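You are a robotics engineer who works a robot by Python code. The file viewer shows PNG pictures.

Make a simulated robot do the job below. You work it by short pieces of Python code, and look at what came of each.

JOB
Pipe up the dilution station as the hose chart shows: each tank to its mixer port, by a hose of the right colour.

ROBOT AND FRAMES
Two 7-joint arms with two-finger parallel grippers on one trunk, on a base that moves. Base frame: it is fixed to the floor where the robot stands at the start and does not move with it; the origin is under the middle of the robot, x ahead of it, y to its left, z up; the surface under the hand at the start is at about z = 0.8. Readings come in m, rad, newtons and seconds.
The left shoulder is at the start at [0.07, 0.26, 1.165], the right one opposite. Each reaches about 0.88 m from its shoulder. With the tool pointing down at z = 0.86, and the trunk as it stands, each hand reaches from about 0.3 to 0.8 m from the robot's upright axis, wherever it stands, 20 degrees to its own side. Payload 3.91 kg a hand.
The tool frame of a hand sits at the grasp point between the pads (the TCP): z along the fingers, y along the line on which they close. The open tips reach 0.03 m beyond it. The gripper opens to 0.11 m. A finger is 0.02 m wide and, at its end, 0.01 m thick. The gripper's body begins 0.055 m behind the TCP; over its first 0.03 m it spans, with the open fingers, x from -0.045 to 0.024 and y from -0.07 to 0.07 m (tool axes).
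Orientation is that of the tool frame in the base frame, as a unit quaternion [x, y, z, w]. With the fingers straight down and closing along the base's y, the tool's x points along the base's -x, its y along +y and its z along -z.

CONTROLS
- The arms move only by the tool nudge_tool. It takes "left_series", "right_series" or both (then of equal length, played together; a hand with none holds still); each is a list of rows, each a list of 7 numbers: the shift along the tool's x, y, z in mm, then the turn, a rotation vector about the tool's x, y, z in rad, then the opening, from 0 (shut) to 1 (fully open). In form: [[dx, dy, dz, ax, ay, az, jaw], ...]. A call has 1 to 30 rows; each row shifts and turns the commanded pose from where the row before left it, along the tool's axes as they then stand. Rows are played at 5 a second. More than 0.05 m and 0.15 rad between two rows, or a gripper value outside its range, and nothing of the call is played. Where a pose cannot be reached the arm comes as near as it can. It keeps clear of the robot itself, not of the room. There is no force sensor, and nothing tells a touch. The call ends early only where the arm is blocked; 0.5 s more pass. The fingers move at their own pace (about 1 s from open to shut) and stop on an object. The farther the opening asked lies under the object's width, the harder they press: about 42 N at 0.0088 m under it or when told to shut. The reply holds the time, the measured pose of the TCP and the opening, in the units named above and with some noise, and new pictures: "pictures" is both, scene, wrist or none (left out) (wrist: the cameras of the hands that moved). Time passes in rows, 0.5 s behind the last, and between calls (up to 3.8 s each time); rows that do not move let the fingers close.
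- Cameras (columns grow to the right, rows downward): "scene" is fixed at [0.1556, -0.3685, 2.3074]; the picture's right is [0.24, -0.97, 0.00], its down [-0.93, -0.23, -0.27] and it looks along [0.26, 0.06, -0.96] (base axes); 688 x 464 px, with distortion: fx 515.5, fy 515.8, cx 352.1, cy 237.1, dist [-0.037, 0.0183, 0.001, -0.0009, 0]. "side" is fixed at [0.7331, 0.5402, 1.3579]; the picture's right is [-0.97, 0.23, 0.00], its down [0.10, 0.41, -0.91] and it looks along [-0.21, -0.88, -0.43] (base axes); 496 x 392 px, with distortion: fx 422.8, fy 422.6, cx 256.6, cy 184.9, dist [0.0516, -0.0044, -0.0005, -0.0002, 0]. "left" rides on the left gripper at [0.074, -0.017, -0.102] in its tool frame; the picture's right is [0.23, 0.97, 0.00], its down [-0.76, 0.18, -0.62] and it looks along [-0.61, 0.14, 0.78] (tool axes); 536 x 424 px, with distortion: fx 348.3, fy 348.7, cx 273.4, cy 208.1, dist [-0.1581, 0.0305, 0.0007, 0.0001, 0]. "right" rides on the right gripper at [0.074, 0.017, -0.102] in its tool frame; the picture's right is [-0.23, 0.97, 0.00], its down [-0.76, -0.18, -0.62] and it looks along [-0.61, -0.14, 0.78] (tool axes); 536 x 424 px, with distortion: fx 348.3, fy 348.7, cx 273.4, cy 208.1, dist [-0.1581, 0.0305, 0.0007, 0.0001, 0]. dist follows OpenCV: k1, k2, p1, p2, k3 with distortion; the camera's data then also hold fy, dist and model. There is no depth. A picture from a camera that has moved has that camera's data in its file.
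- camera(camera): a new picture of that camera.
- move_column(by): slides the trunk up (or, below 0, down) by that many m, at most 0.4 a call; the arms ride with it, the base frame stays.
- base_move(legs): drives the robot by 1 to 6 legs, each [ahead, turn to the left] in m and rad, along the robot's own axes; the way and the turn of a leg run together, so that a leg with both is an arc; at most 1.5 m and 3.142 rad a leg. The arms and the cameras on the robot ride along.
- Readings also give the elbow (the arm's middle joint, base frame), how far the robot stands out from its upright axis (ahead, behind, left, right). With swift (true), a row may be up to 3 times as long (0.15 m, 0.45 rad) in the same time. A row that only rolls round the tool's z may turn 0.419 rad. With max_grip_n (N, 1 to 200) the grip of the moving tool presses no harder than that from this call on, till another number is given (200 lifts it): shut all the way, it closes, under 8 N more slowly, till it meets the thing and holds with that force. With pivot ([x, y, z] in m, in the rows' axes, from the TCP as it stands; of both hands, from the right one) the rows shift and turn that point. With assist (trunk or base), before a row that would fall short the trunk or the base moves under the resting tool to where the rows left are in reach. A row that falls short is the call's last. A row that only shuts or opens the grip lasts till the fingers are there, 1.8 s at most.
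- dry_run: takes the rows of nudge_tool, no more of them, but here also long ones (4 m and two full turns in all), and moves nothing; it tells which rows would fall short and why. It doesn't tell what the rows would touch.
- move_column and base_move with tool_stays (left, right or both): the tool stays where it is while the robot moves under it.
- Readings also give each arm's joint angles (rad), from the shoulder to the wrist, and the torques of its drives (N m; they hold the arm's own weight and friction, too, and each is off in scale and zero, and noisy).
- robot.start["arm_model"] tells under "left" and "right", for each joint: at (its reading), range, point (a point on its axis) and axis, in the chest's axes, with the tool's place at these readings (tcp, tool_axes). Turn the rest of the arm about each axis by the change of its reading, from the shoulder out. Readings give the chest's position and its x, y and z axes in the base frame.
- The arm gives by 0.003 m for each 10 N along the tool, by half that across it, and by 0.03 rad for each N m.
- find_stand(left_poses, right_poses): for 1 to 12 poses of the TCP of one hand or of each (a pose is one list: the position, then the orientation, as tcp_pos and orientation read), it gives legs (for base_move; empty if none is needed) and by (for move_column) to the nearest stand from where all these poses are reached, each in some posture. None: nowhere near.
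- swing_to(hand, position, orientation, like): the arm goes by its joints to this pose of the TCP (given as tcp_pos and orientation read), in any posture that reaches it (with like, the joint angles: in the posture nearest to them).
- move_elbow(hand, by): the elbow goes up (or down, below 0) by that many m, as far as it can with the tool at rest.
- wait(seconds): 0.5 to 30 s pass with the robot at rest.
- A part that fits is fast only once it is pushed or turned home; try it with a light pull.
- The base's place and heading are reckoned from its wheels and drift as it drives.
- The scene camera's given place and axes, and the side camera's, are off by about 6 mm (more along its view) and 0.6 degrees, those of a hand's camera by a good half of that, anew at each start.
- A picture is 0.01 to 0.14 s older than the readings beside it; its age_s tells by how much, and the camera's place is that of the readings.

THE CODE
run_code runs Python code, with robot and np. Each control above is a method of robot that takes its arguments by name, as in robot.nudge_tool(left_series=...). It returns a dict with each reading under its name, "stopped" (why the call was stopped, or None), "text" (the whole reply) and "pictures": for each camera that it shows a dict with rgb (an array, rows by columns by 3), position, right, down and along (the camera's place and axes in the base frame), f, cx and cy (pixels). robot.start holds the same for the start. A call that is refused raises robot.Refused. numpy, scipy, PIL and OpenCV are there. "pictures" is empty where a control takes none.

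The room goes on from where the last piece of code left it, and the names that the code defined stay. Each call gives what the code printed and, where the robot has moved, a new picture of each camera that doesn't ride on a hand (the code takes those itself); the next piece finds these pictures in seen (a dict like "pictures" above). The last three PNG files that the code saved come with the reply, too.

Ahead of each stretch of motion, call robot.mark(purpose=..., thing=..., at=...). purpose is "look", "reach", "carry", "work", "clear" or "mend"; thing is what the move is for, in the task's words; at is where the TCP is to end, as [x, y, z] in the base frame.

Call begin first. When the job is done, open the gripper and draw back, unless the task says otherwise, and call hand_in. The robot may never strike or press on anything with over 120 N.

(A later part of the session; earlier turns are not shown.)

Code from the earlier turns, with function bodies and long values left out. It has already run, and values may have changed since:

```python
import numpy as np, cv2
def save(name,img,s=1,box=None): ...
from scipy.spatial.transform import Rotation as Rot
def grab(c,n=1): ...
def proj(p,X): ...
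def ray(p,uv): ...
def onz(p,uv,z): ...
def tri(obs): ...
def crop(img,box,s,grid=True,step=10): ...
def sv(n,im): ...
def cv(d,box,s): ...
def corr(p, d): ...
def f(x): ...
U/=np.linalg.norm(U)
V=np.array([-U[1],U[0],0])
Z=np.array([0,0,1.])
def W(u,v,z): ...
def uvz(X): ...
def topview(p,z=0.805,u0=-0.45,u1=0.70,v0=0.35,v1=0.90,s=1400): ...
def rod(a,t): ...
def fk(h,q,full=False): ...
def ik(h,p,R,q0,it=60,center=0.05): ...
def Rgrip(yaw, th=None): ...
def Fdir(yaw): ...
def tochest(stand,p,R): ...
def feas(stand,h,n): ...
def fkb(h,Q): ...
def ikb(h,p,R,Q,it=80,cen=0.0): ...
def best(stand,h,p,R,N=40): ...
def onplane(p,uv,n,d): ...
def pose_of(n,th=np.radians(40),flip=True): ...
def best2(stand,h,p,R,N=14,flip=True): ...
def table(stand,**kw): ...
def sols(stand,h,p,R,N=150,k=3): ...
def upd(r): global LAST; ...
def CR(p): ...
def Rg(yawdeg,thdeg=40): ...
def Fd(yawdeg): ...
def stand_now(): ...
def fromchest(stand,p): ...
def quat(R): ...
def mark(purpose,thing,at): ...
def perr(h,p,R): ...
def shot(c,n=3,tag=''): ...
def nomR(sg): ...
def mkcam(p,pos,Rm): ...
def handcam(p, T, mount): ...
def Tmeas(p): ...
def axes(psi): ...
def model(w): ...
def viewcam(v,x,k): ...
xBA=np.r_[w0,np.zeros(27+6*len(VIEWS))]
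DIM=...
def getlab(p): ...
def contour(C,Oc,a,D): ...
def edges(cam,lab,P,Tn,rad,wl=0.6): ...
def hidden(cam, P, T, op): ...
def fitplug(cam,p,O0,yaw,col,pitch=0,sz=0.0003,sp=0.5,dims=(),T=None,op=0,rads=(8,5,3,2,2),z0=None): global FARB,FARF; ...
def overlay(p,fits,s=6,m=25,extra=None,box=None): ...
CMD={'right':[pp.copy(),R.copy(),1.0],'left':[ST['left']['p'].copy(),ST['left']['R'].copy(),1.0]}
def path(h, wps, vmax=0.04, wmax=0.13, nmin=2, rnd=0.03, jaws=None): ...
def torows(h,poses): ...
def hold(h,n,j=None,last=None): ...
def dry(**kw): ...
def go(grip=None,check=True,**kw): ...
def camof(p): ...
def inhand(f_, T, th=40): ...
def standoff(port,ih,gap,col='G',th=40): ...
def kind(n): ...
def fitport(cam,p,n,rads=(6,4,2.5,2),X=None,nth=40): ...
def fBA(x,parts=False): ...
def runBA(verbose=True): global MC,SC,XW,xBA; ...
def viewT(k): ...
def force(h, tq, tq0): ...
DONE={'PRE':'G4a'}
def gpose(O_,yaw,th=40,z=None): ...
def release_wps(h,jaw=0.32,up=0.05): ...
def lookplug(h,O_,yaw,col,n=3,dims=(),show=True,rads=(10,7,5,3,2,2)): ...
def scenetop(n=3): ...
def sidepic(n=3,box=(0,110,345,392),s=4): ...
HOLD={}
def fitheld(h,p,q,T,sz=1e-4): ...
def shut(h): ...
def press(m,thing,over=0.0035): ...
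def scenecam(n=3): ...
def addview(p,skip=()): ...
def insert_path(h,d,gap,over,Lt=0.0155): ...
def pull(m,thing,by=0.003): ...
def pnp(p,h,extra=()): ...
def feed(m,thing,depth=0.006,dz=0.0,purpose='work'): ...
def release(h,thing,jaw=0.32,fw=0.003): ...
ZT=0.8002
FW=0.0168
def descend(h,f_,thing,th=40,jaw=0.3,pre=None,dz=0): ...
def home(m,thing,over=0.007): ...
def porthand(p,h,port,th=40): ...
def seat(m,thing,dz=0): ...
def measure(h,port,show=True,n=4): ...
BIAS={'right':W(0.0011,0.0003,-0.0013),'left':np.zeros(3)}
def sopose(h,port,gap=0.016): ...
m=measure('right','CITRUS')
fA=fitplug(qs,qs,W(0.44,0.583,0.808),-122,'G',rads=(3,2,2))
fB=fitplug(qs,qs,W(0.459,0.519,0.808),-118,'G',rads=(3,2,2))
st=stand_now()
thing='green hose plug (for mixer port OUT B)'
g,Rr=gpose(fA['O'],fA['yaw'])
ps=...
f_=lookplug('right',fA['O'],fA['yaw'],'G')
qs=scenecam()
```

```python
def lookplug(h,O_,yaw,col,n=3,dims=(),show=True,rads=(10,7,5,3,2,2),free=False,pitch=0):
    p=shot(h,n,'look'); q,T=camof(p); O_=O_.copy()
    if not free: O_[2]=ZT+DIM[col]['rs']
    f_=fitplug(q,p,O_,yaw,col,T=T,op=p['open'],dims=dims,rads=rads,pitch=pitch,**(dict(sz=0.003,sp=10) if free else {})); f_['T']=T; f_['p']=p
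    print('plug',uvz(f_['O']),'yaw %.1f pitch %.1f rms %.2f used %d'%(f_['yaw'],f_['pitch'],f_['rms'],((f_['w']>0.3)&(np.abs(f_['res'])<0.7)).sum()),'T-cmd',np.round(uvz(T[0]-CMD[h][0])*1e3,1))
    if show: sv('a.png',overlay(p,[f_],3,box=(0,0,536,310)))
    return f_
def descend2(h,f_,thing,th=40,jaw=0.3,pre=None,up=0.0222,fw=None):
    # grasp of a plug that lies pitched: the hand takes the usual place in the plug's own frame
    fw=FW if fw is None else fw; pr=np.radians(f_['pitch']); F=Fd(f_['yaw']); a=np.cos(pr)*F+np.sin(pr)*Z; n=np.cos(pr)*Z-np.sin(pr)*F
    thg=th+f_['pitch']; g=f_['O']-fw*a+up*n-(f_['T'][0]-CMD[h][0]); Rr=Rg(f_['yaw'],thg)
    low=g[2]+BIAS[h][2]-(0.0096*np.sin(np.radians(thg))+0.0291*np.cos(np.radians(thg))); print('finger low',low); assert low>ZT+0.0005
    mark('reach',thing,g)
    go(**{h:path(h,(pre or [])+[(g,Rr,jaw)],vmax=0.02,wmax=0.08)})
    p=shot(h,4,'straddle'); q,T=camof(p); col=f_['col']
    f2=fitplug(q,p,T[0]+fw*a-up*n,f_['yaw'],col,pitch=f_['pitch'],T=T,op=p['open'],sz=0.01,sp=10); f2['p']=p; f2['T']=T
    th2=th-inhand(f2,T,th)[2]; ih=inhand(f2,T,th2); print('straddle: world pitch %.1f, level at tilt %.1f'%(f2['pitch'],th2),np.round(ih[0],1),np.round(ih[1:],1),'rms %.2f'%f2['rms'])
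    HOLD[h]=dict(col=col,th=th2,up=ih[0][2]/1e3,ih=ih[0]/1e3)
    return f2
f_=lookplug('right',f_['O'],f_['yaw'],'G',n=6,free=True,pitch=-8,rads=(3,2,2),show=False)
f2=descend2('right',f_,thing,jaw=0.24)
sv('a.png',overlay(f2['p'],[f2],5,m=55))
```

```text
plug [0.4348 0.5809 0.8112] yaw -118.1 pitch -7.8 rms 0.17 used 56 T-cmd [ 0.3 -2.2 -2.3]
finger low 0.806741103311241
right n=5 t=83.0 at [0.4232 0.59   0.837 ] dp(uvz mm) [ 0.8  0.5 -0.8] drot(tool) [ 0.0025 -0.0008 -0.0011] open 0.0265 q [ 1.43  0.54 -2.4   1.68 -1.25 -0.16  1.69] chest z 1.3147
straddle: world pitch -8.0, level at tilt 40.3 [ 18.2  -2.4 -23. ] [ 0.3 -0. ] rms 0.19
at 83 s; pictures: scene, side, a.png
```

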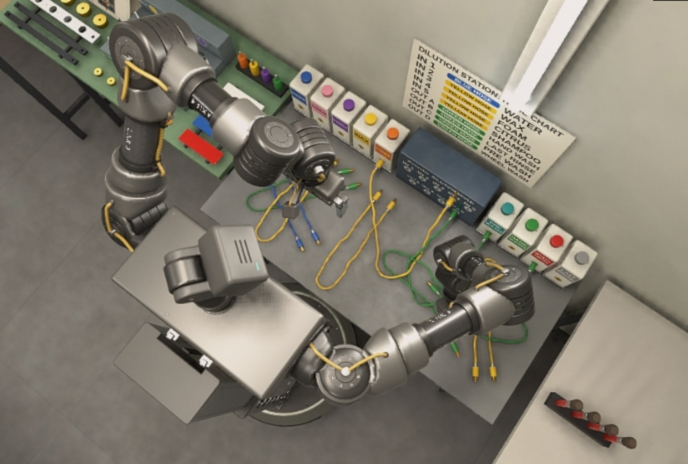

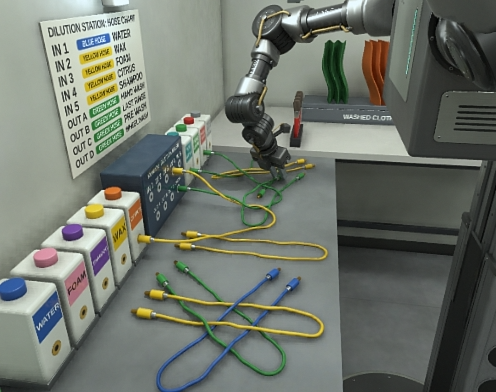

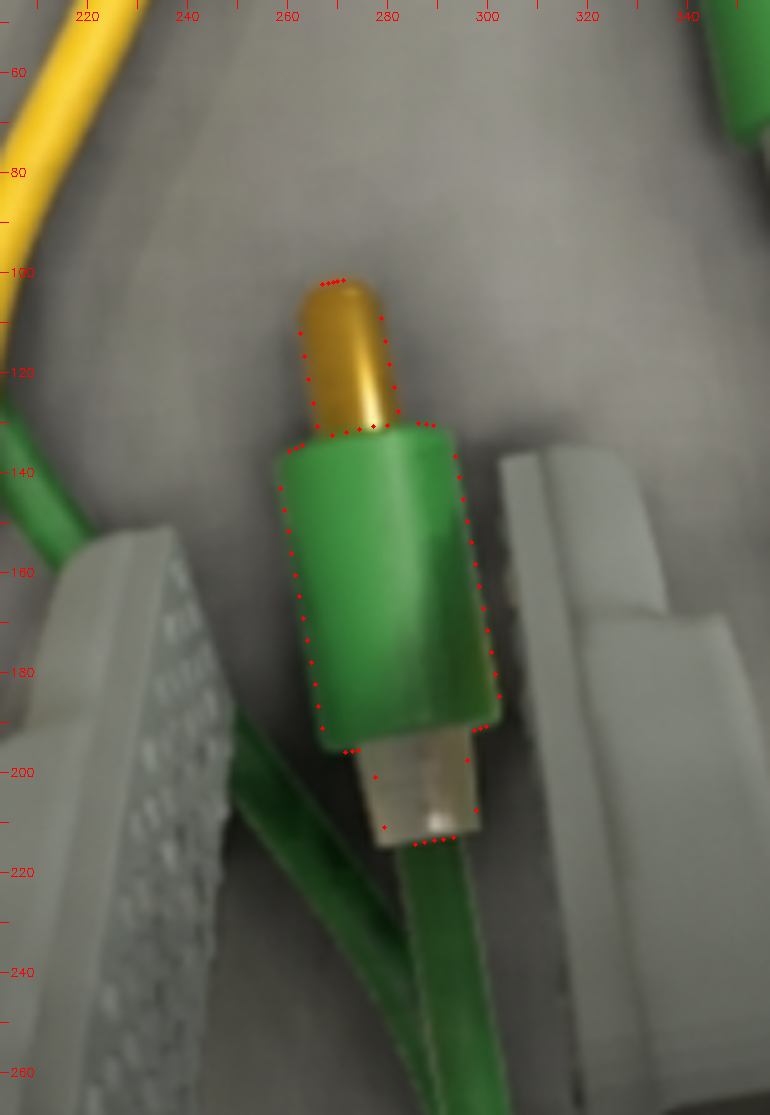

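```python
f3=shut('right')
tg,Rr=sopose('right','OUTB'); c=CMD['right']; th=HOLD['right']['th']
mark('carry','green hose plug to mixer port OUT B',tg)
ps=path('right',[(c[0]+0.05*Z,Rg(-112,34),0),(W(0.34,0.64,0.94),Rg(-70,38),0),(W(0.22,0.69,0.95),Rg(-25,th),0),(W(0.135,0.745,0.905),Rr,0),(tg,Rr,0)],vmax=0.03,wmax=0.12); print(len(ps))
go(right=ps)
m=measure('right','OUTB')
qs=scenecam(); sv('b.png',topview(qs,z=0.808)); sv('c.png',sidepic(4,(140,130,335,270),7))
```

```text
right n=1 t=83.8 at [0.4232 0.59   0.8368] dp(uvz mm) [ 0.8  0.5 -1. ] drot(tool) [ 0.0043 -0.0001 -0.0006] open 0.0145 q [ 1.43  0.54 -2.4   1.68 -1.25 -0.17  1.69] chest z 1.3148
held [ 18.4  -0.2 -22.9] [-1.1  1. ] rms 0.18
22
right n=22 t=88.6 at [0.1337 0.7841 0.8702] dp(uvz mm) [1.3 0.3 1.2] drot(tool) [-0.0017 -0.0015 -0.0004] open 0.0145 q [ 1.4   0.27 -2.18  1.66 -0.73 -0.91 -0.31] chest z 1.3149
pose corr [ 0.2 -0.1  0.2] [ 0.6  0.7 -0.6] [('IN2', 0.6), ('OUTA', 1.0), ('OUTB', 1.0), ('OUTC', 1.0)] [-0.02 -0.   12.17]
held [ 18.5  -0.4 -24. ] [-1.4  2.8] rms 0.12 up: grasp -23.0 size-based -24.9 yaw -1.5
OFFSET du -1.8 dz -1.8 gap 15.6 T-cmd [1.7 0.6 0.1]
at 89 s; pictures: scene, side, a.png, b.png, c.png
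```

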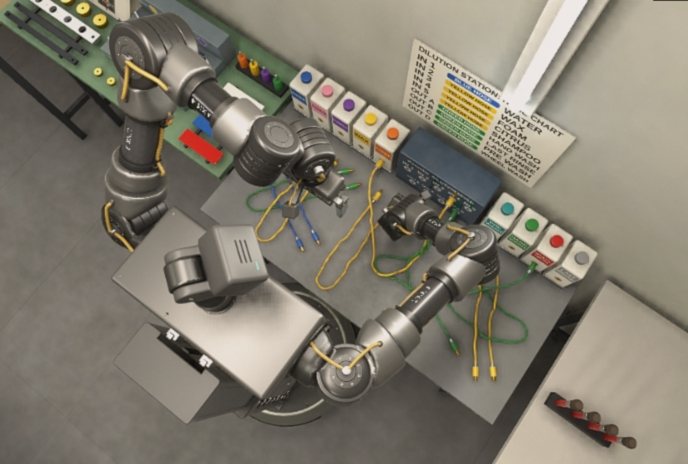

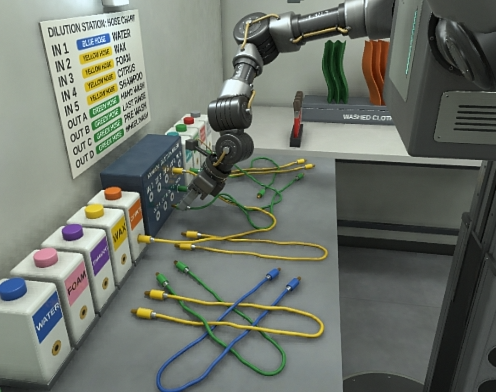

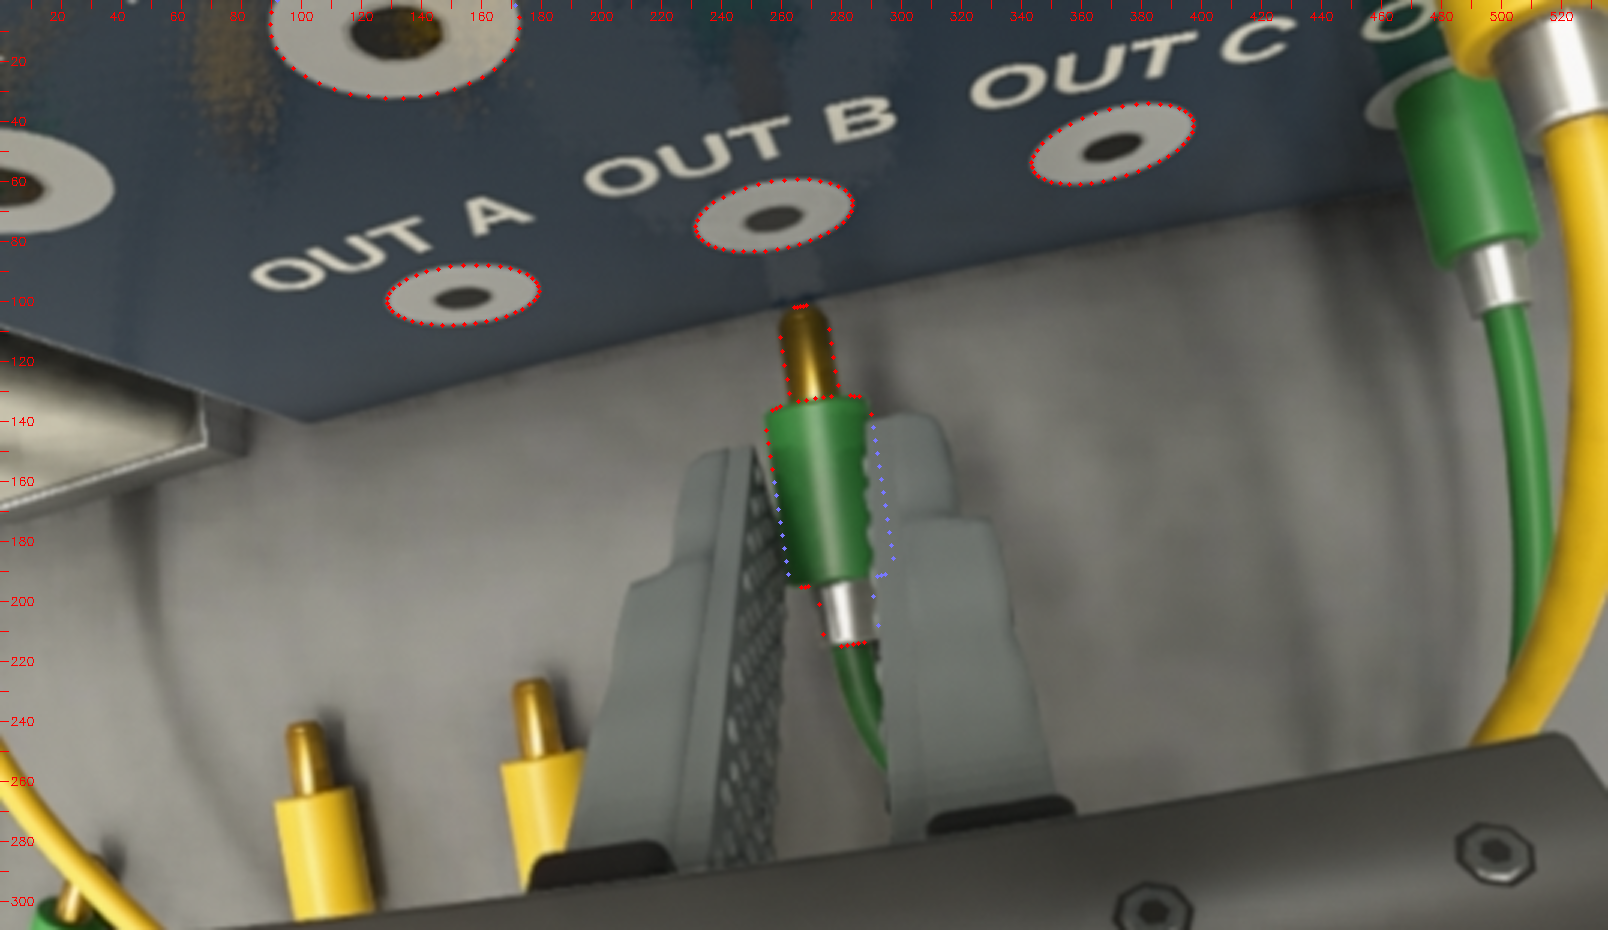

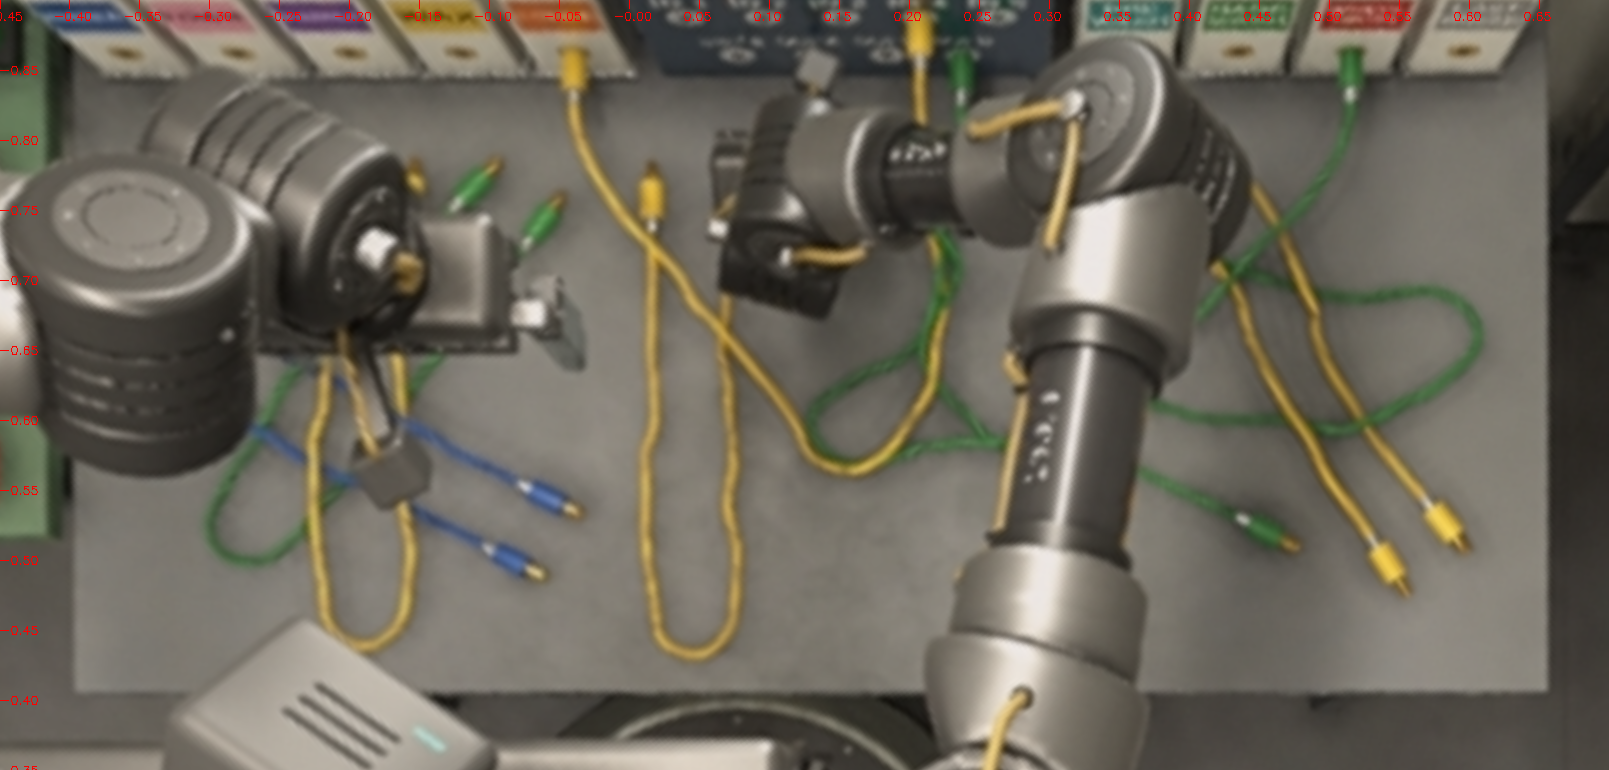

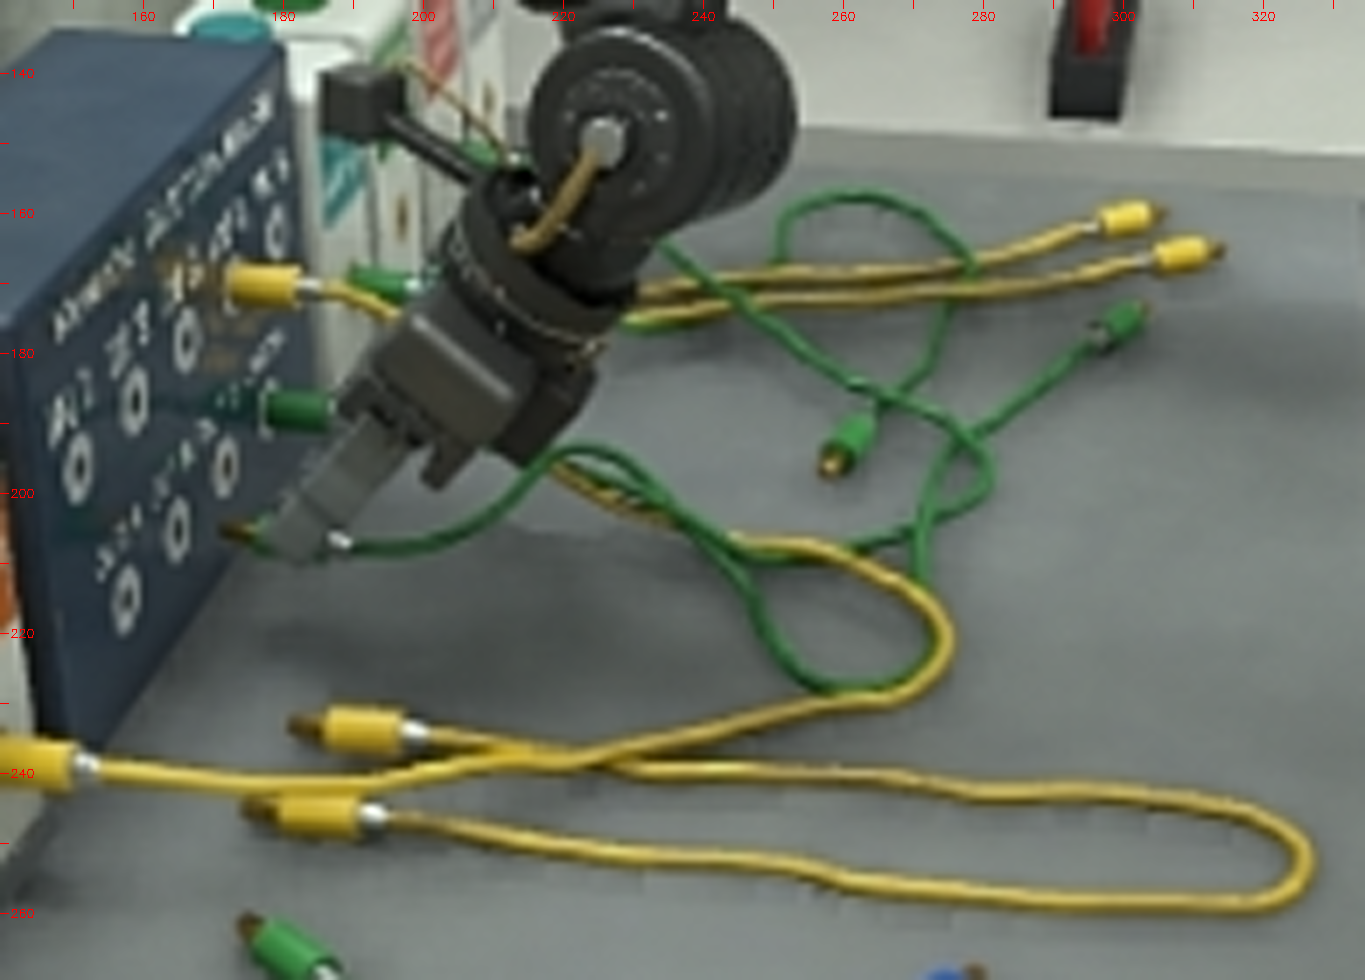

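```python
def sidecheck(m,s=22):
    h=m['h']; ff_=fitplug(m['q'],m['p'],m['fa']['O'],m['fa']['yaw'],HOLD[h]['col'],pitch=m['fa']['pitch'],T=m['T'],op=m['p']['open'],sz=0.01,sp=20,rads=(3,2.5,2,2))
    print('free',inhand(ff_,m['T'],HOLD[h]['th']),'rms %.2f'%ff_['rms'],'port-tip',np.round(uvz(XW[m['port']]-ff_['tip'])*1e3,1))
    pS=shot('side',10); pts=proj(SC['side'],[ff_['tip'],ff_['O']+ff_['a']*0.02,ff_['O']+ff_['a']*0.0127,ff_['O']-ff_['a']*0.022,ff_['O']-ff_['a']*0.03,XW[m['port']]])
    sv('c.png',overlay(pS,[dict(px=pts,e=pts,w=np.ones(len(pts)))],s=s,m=10)); return ff_
ff_=sidecheck(m)
sv('b.png',overlay(m['p'],[ff_],9,m=12))
```

```text
free (array([ 18.7792,  -0.2768, -24.9393]), np.float64(-1.4988789253427286), np.float64(3.2568258750187384)) rms 0.08 port-tip [-1.7 15.4 -1.1]
at 89 s; pictures: c.png, b.png
```

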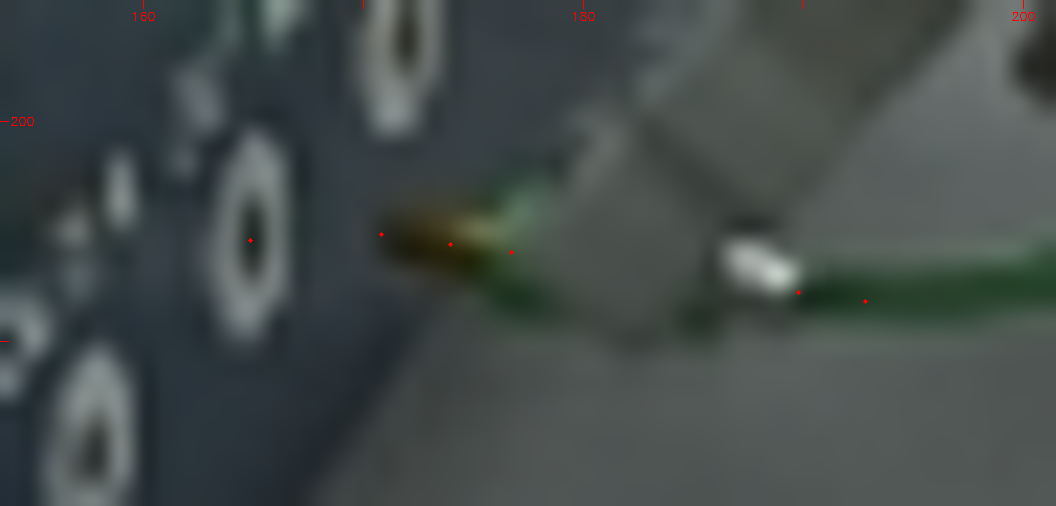

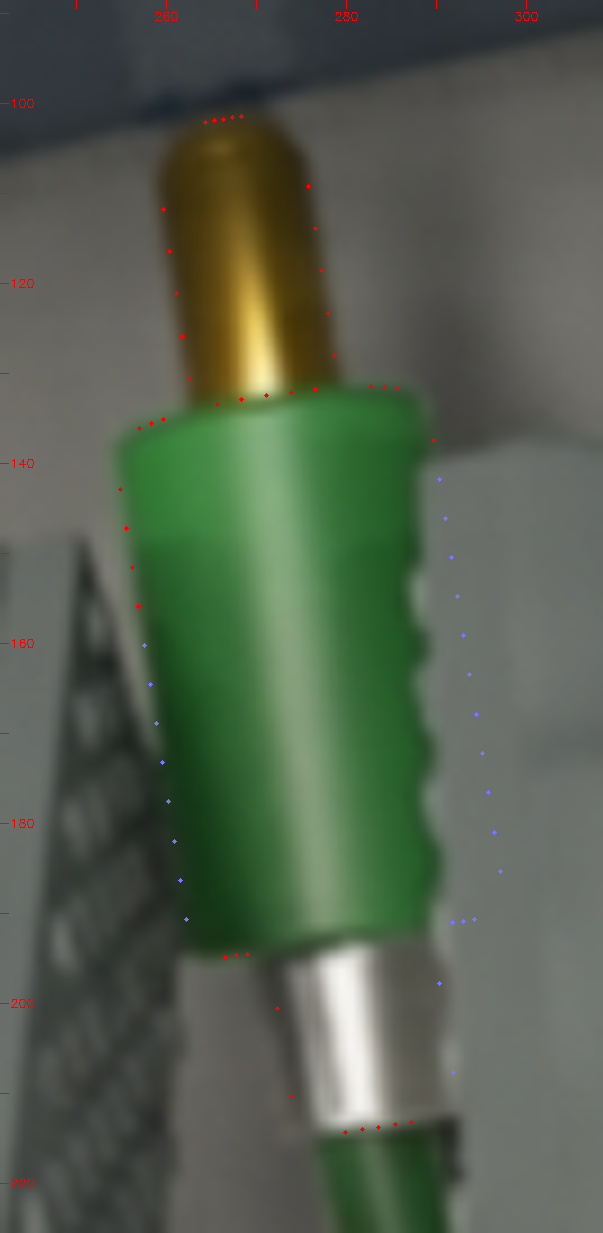

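```python
def feed(m,thing,depth=0.006,dz=0.0,purpose='work'):
    h=m['h']; c=CMD[h]; Vv=axes(xBA[0])[1]; gap=m['gap']; d=m['d']+dz*Z; m['tq0']=np.array(LAST[h+'_joint torques']); R1=c[1]
    if m.get('level'):
        a=m['fa']['a']; Rc=Rot.from_rotvec(np.cross(a,Vv)*m['level']).as_matrix(); R1=Rc@c[1]; t_=m['fa']['tip']-m['T'][0]; d=d+t_-Rc@t_
    ss=([0.45*gap] if gap>0.008 else [])+[gap-0.003,gap-0.0005,gap+0.002,gap+depth]
    ps=[(c[0]+d+Vv*s_,R1,c[2]) for s_ in ss]; mark(purpose,'feed '+thing,ps[-1][0])
    r=go(**{h:ps}); print('force',force(h,r[h+'_joint torques'],m['tq0']))
    p=shot(h,3,'feed '+m['port']); m['pfeed']=p
    q,T,pf,x_=pnp(p,h,extra=(m['port'],)); fa=m['fa']; G=T[1]@m['T'][1].T; tip=T[0]+G@(fa['tip']-m['T'][0])
    m['depth']=(tip-XW[m['port']])@Vv; print('tip-port (u,v,z mm), if the plug has not slipped',np.round(uvz(tip-XW[m['port']])*1e3,1),[g['n'] for g in pf])
    return crop(p['rgb'],(215,85,335,235),6)
def usefree(m,ff_,level=0.85):
    Vv=axes(xBA[0])[1]; dd=XW[m['port']]-ff_['tip']; m['gap']=dd@Vv; m['d']=dd-m['gap']*Vv; m['fa']=ff_; m['level']=level
usefree(m,ff_)
ok=seat(m,'the green hose plug in mixer port OUT B')
qs=scenecam(); sv('b.png',topview(qs,z=0.808))
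```

```text
right n=5 t=90.0 at [0.1333 0.8052 0.8718] dp(uvz mm) [ 1.4 -2.1  1.6] drot(tool) [-0.0022  0.0021 -0.0004] open 0.0145 q [ 1.42  0.26 -2.18  1.58 -0.69 -0.78 -0.39] chest z 1.3149
force [-1.8  4.4 -2.8]
tip-port (u,v,z mm), if the plug has not slipped [-0.2  4.8 -0.3] ['IN2', 'IN3', 'OUTA', 'OUTB', 'OUTC']
right n=3 t=91.1 at [0.1329 0.8163 0.8715] dp(uvz mm) [ 1.  -6.5  1.3] drot(tool) [-0.0021 -0.0107 -0.0012] open 0.0145 q [ 1.42  0.26 -2.17  1.53 -0.68 -0.73 -0.42] chest z 1.3139
push force [-3.1 14.8 -4.6]
seated: port in hand (array([ 31.4,  -0.8, -24. ]), ['IN2', 'IN3', 'OUTA', 'OUTB', 'OUTC']) plug [ 18.8  -0.3 -24.9]
right n=2 t=91.9 at [0.1327 0.8159 0.8711] dp(uvz mm) [0.8 3.5 0.9] drot(tool) [-0.0022  0.0063  0.002 ] open 0.0145 q [ 1.41  0.26 -2.17  1.55 -0.68 -0.76 -0.42] chest z 1.3146
force change [  0.8 -17.6   3. ] tcp moved [-0.1 -0.5 -0.4]
pulled: port in hand (array([ 31.5,  -0.8, -24. ]), ['IN2', 'IN3', 'OUTA', 'OUTB', 'OUTC'])
at 92 s; pictures: scene, side, a.png, b.png
```

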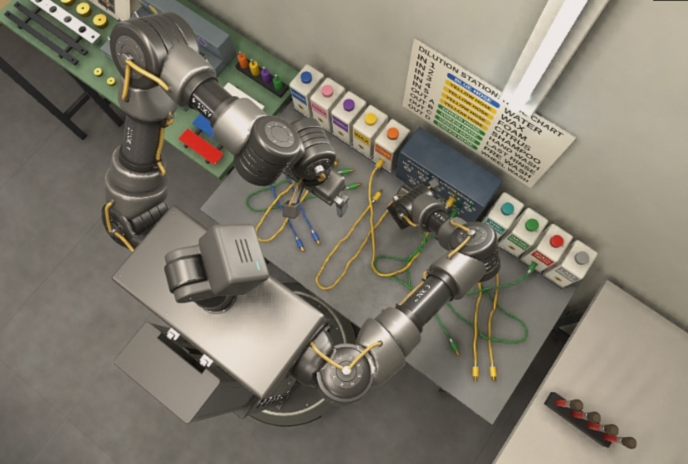

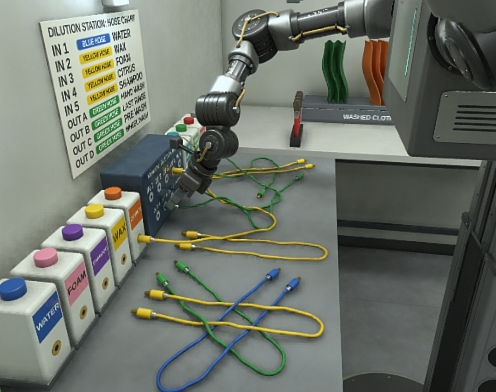

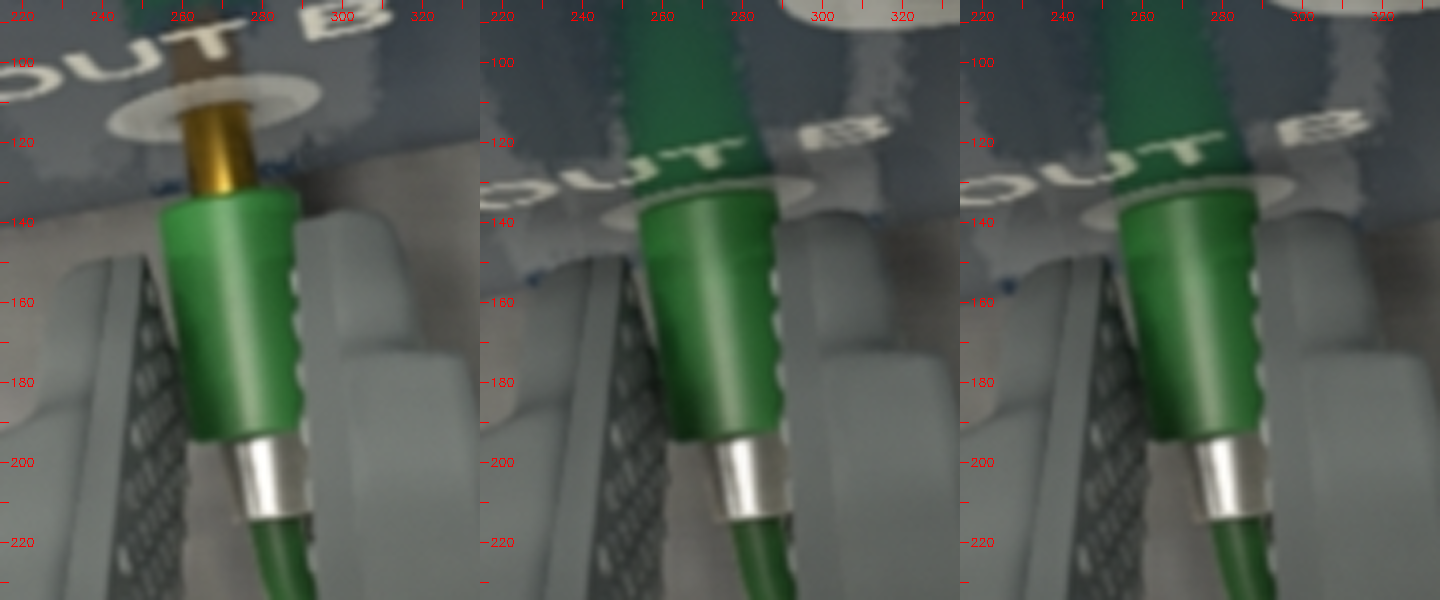

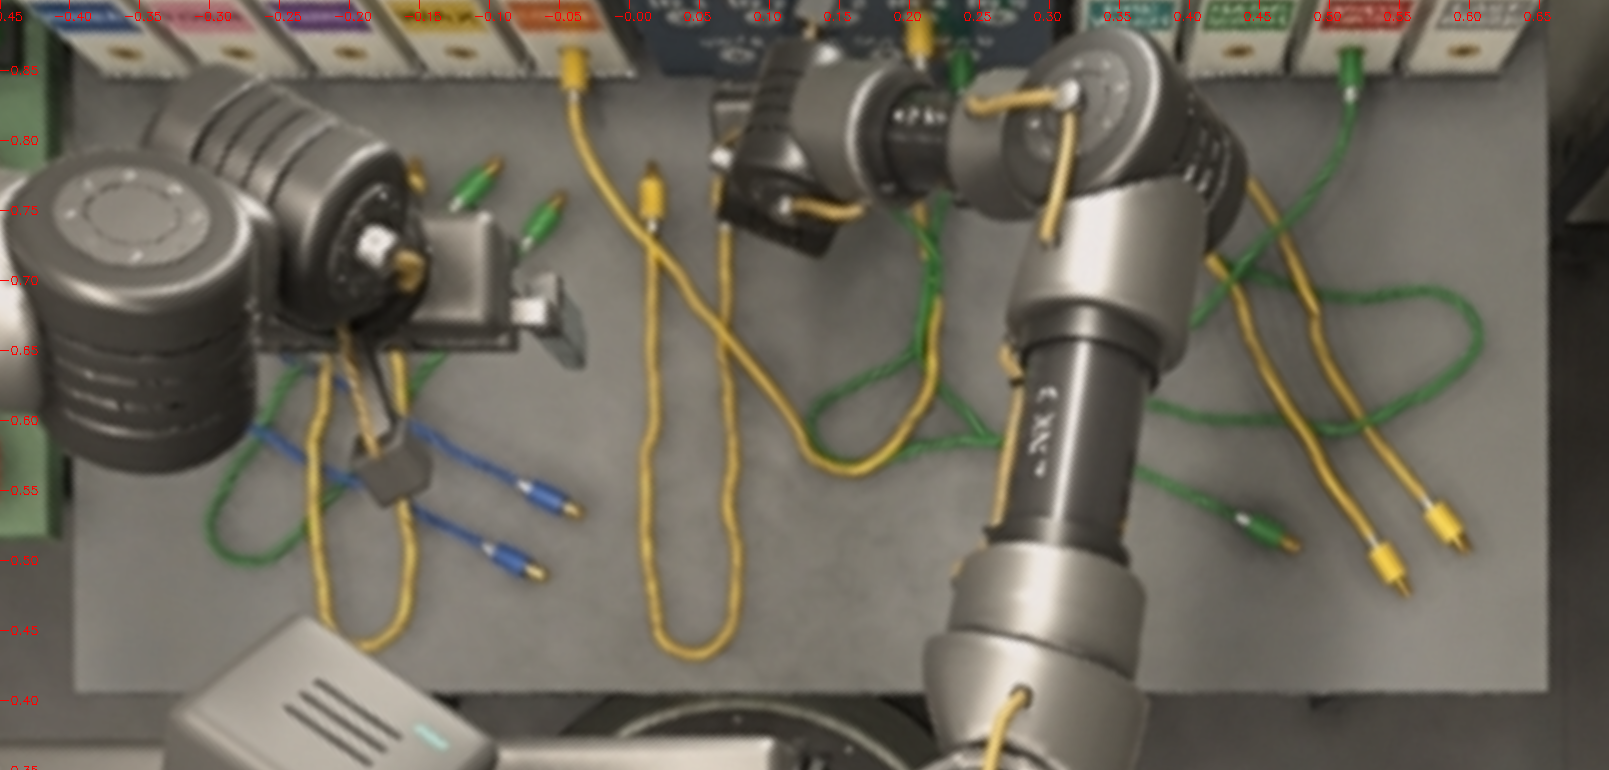

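```python
DONE['OUTB']='G3a'
release('right','green hose plug in OUT B',fw=0.0035)
thing='green hose plug (for mixer port OUT C)'
O_=W(0.316,0.6263,0.808); g,Rr=gpose(O_,77.6)
mark('reach',thing,g)
ps=path('right',release_wps('right',up=0.06)+[(W(0.235,0.685,0.95),Rg(35),0.28),(g+0.065*Z,Rr,0.28)],vmax=0.04,wmax=0.13)
r=go(right=ps)
f_=lookplug('right',O_,77.6,'G')
sv('c.png',sidepic(4,(140,130,335,270),7))
```

```text
right n=2 t=92.8 at [0.1341 0.8157 0.8698] dp(uvz mm) [ 2.2 -0.2 -0.4] drot(tool) [0.0022 0.0008 0.0052] open 0.0354 q [ 1.41  0.26 -2.17  1.55 -0.66 -0.75 -0.42] chest z 1.3142
right n=14 t=95.9 at [0.3337 0.6221 0.8967] dp(uvz mm) [ 1.3 -0.5  0.5] drot(tool) [-0.0023  0.0039  0.0006] open 0.0305 q [ 1.34  1.18 -2.13  1.86 -0.34  0.21 -2.34] chest z 1.3176
plug [0.3156 0.6252 0.8069] yaw 77.7 pitch -0.3 rms 0.11 used 61 T-cmd [ 1.8  0.3 -0.8]
at 96 s; pictures: scene, side, a.png, c.png
```

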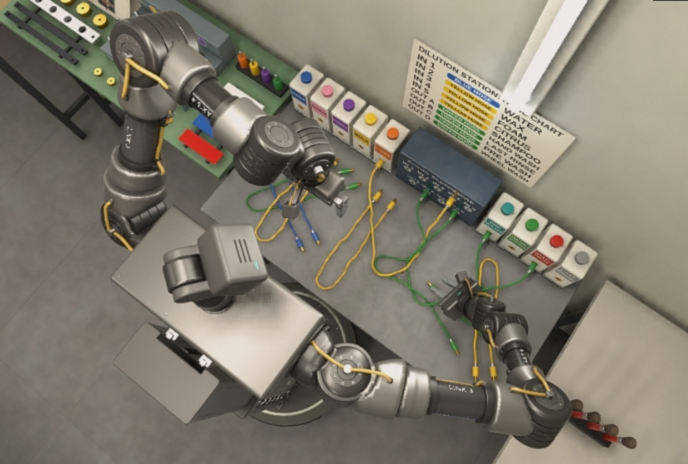

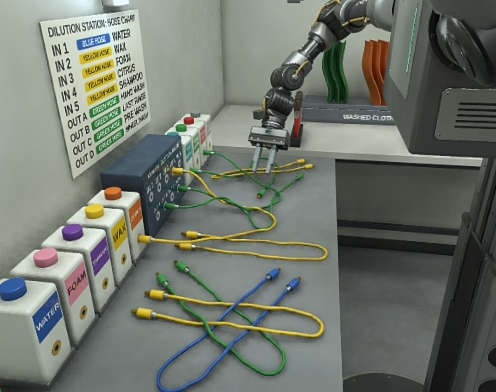

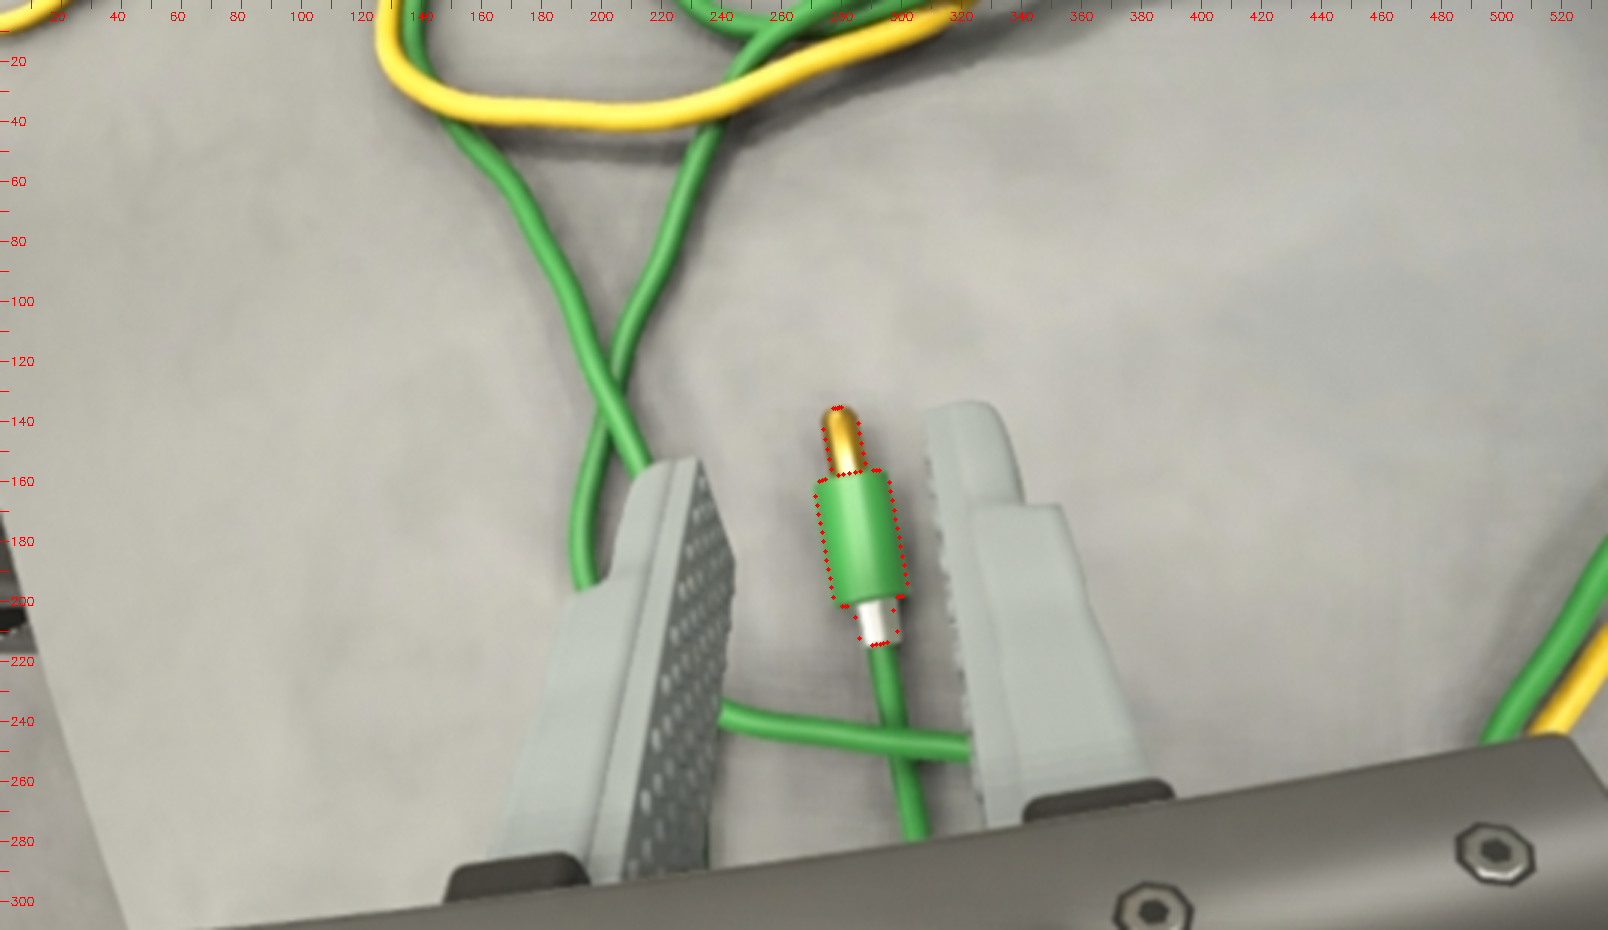

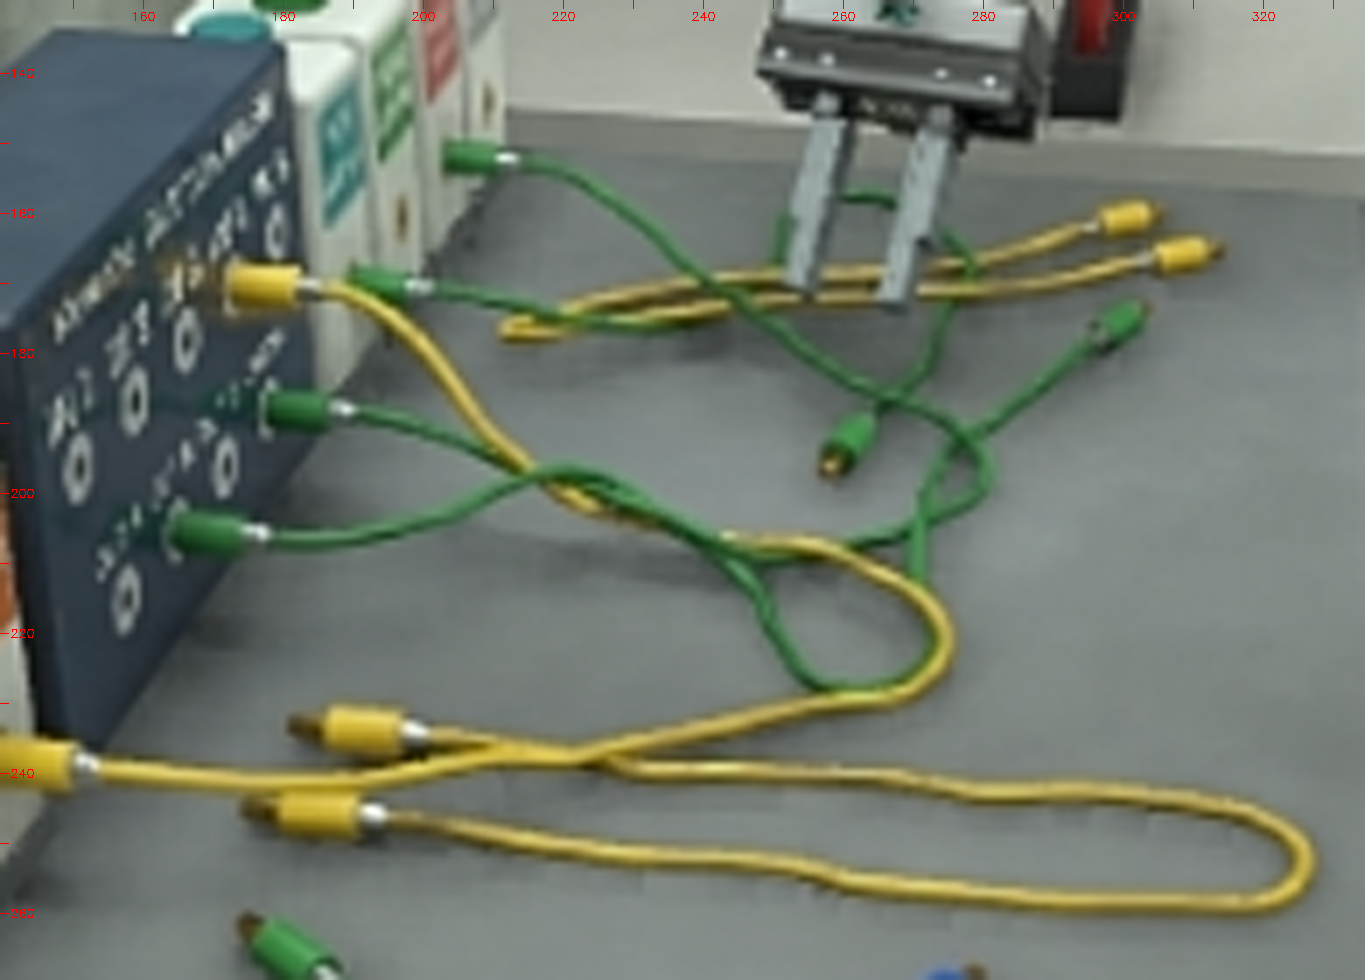

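```python
f2=descend('right',f_,thing,jaw=0.28)
f3=shut('right')
tg,Rr=sopose('right','OUTC',0.014); c=CMD['right']
mark('carry','green hose plug to mixer port OUT C',tg)
ps=path('right',[(c[0]+0.03*Z+0.03*Fd(78),c[1],0),(W(0.25,0.66,0.905),Rg(42),0),(W(0.18,0.725,0.912),Rg(3),0),(tg+0.027*Z-0.012*V-0.001*U,Rr,0),(tg,Rr,0)],vmax=0.025,wmax=0.12,rnd=0.015); print(len(ps))
go(right=ps)
m=measure('right','OUTC')
ff_=sidecheck(m)
qs=scenecam(); sv('b.png',topview(qs,z=0.808))
```

```text
right n=5 t=97.3 at [0.332  0.6198 0.8307] dp(uvz mm) [ 1.8 -1.5 -0.5] drot(tool) [-0.0012  0.0034  0.0042] open 0.0305 q [ 1.18  1.08 -2.12  1.7  -0.2   0.23 -2.39] chest z 1.3176
straddle: size-based [ 16.7  -0.3 -23.6] [ 0.3 -0.3] rms 0.12 | table-based up -21.9
right n=1 t=97.9 at [0.3321 0.6198 0.8306] dp(uvz mm) [ 2.  -1.6 -0.6] drot(tool) [-0.0012  0.0034  0.0042] open 0.0143 q [ 1.18  1.08 -2.12  1.7  -0.2   0.23 -2.39] chest z 1.3176
held [ 16.9   0.  -23.3] [-0.3 -0.1] rms 0.14
18
right n=18 t=102.1 at [0.184  0.7873 0.8701] dp(uvz mm) [-0.4  0.   0.7] drot(tool) [-0.0006 -0.001  -0.    ] open 0.0143 q [ 1.22  0.52 -1.89  1.7  -0.64 -0.96 -0.72] chest z 1.3144
pose corr [-0.2  0.4  0.5] [ 0.2 -0.1  0.6] [('IN3', 0.75), ('OUTA', 1.0), ('OUTC', 1.0)] [-0.01  0.03 12.23]
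held [ 16.6  -0.  -23.2] [0.3 0. ] rms 0.13 up: grasp -23.3 size-based -23.1 yaw 0.3
OFFSET du 1.2 dz -1.7 gap 13.9 T-cmd [0.  0.6 0.3]
free (array([ 16.6088,  -0.0145, -23.1768]), np.float64(0.30741480028148643), np.float64(0.1274768219246852)) rms 0.11 port-tip [ 1.2 13.9 -1.7]
at 102 s; pictures: scene, side, a.png, c.png, b.png
```

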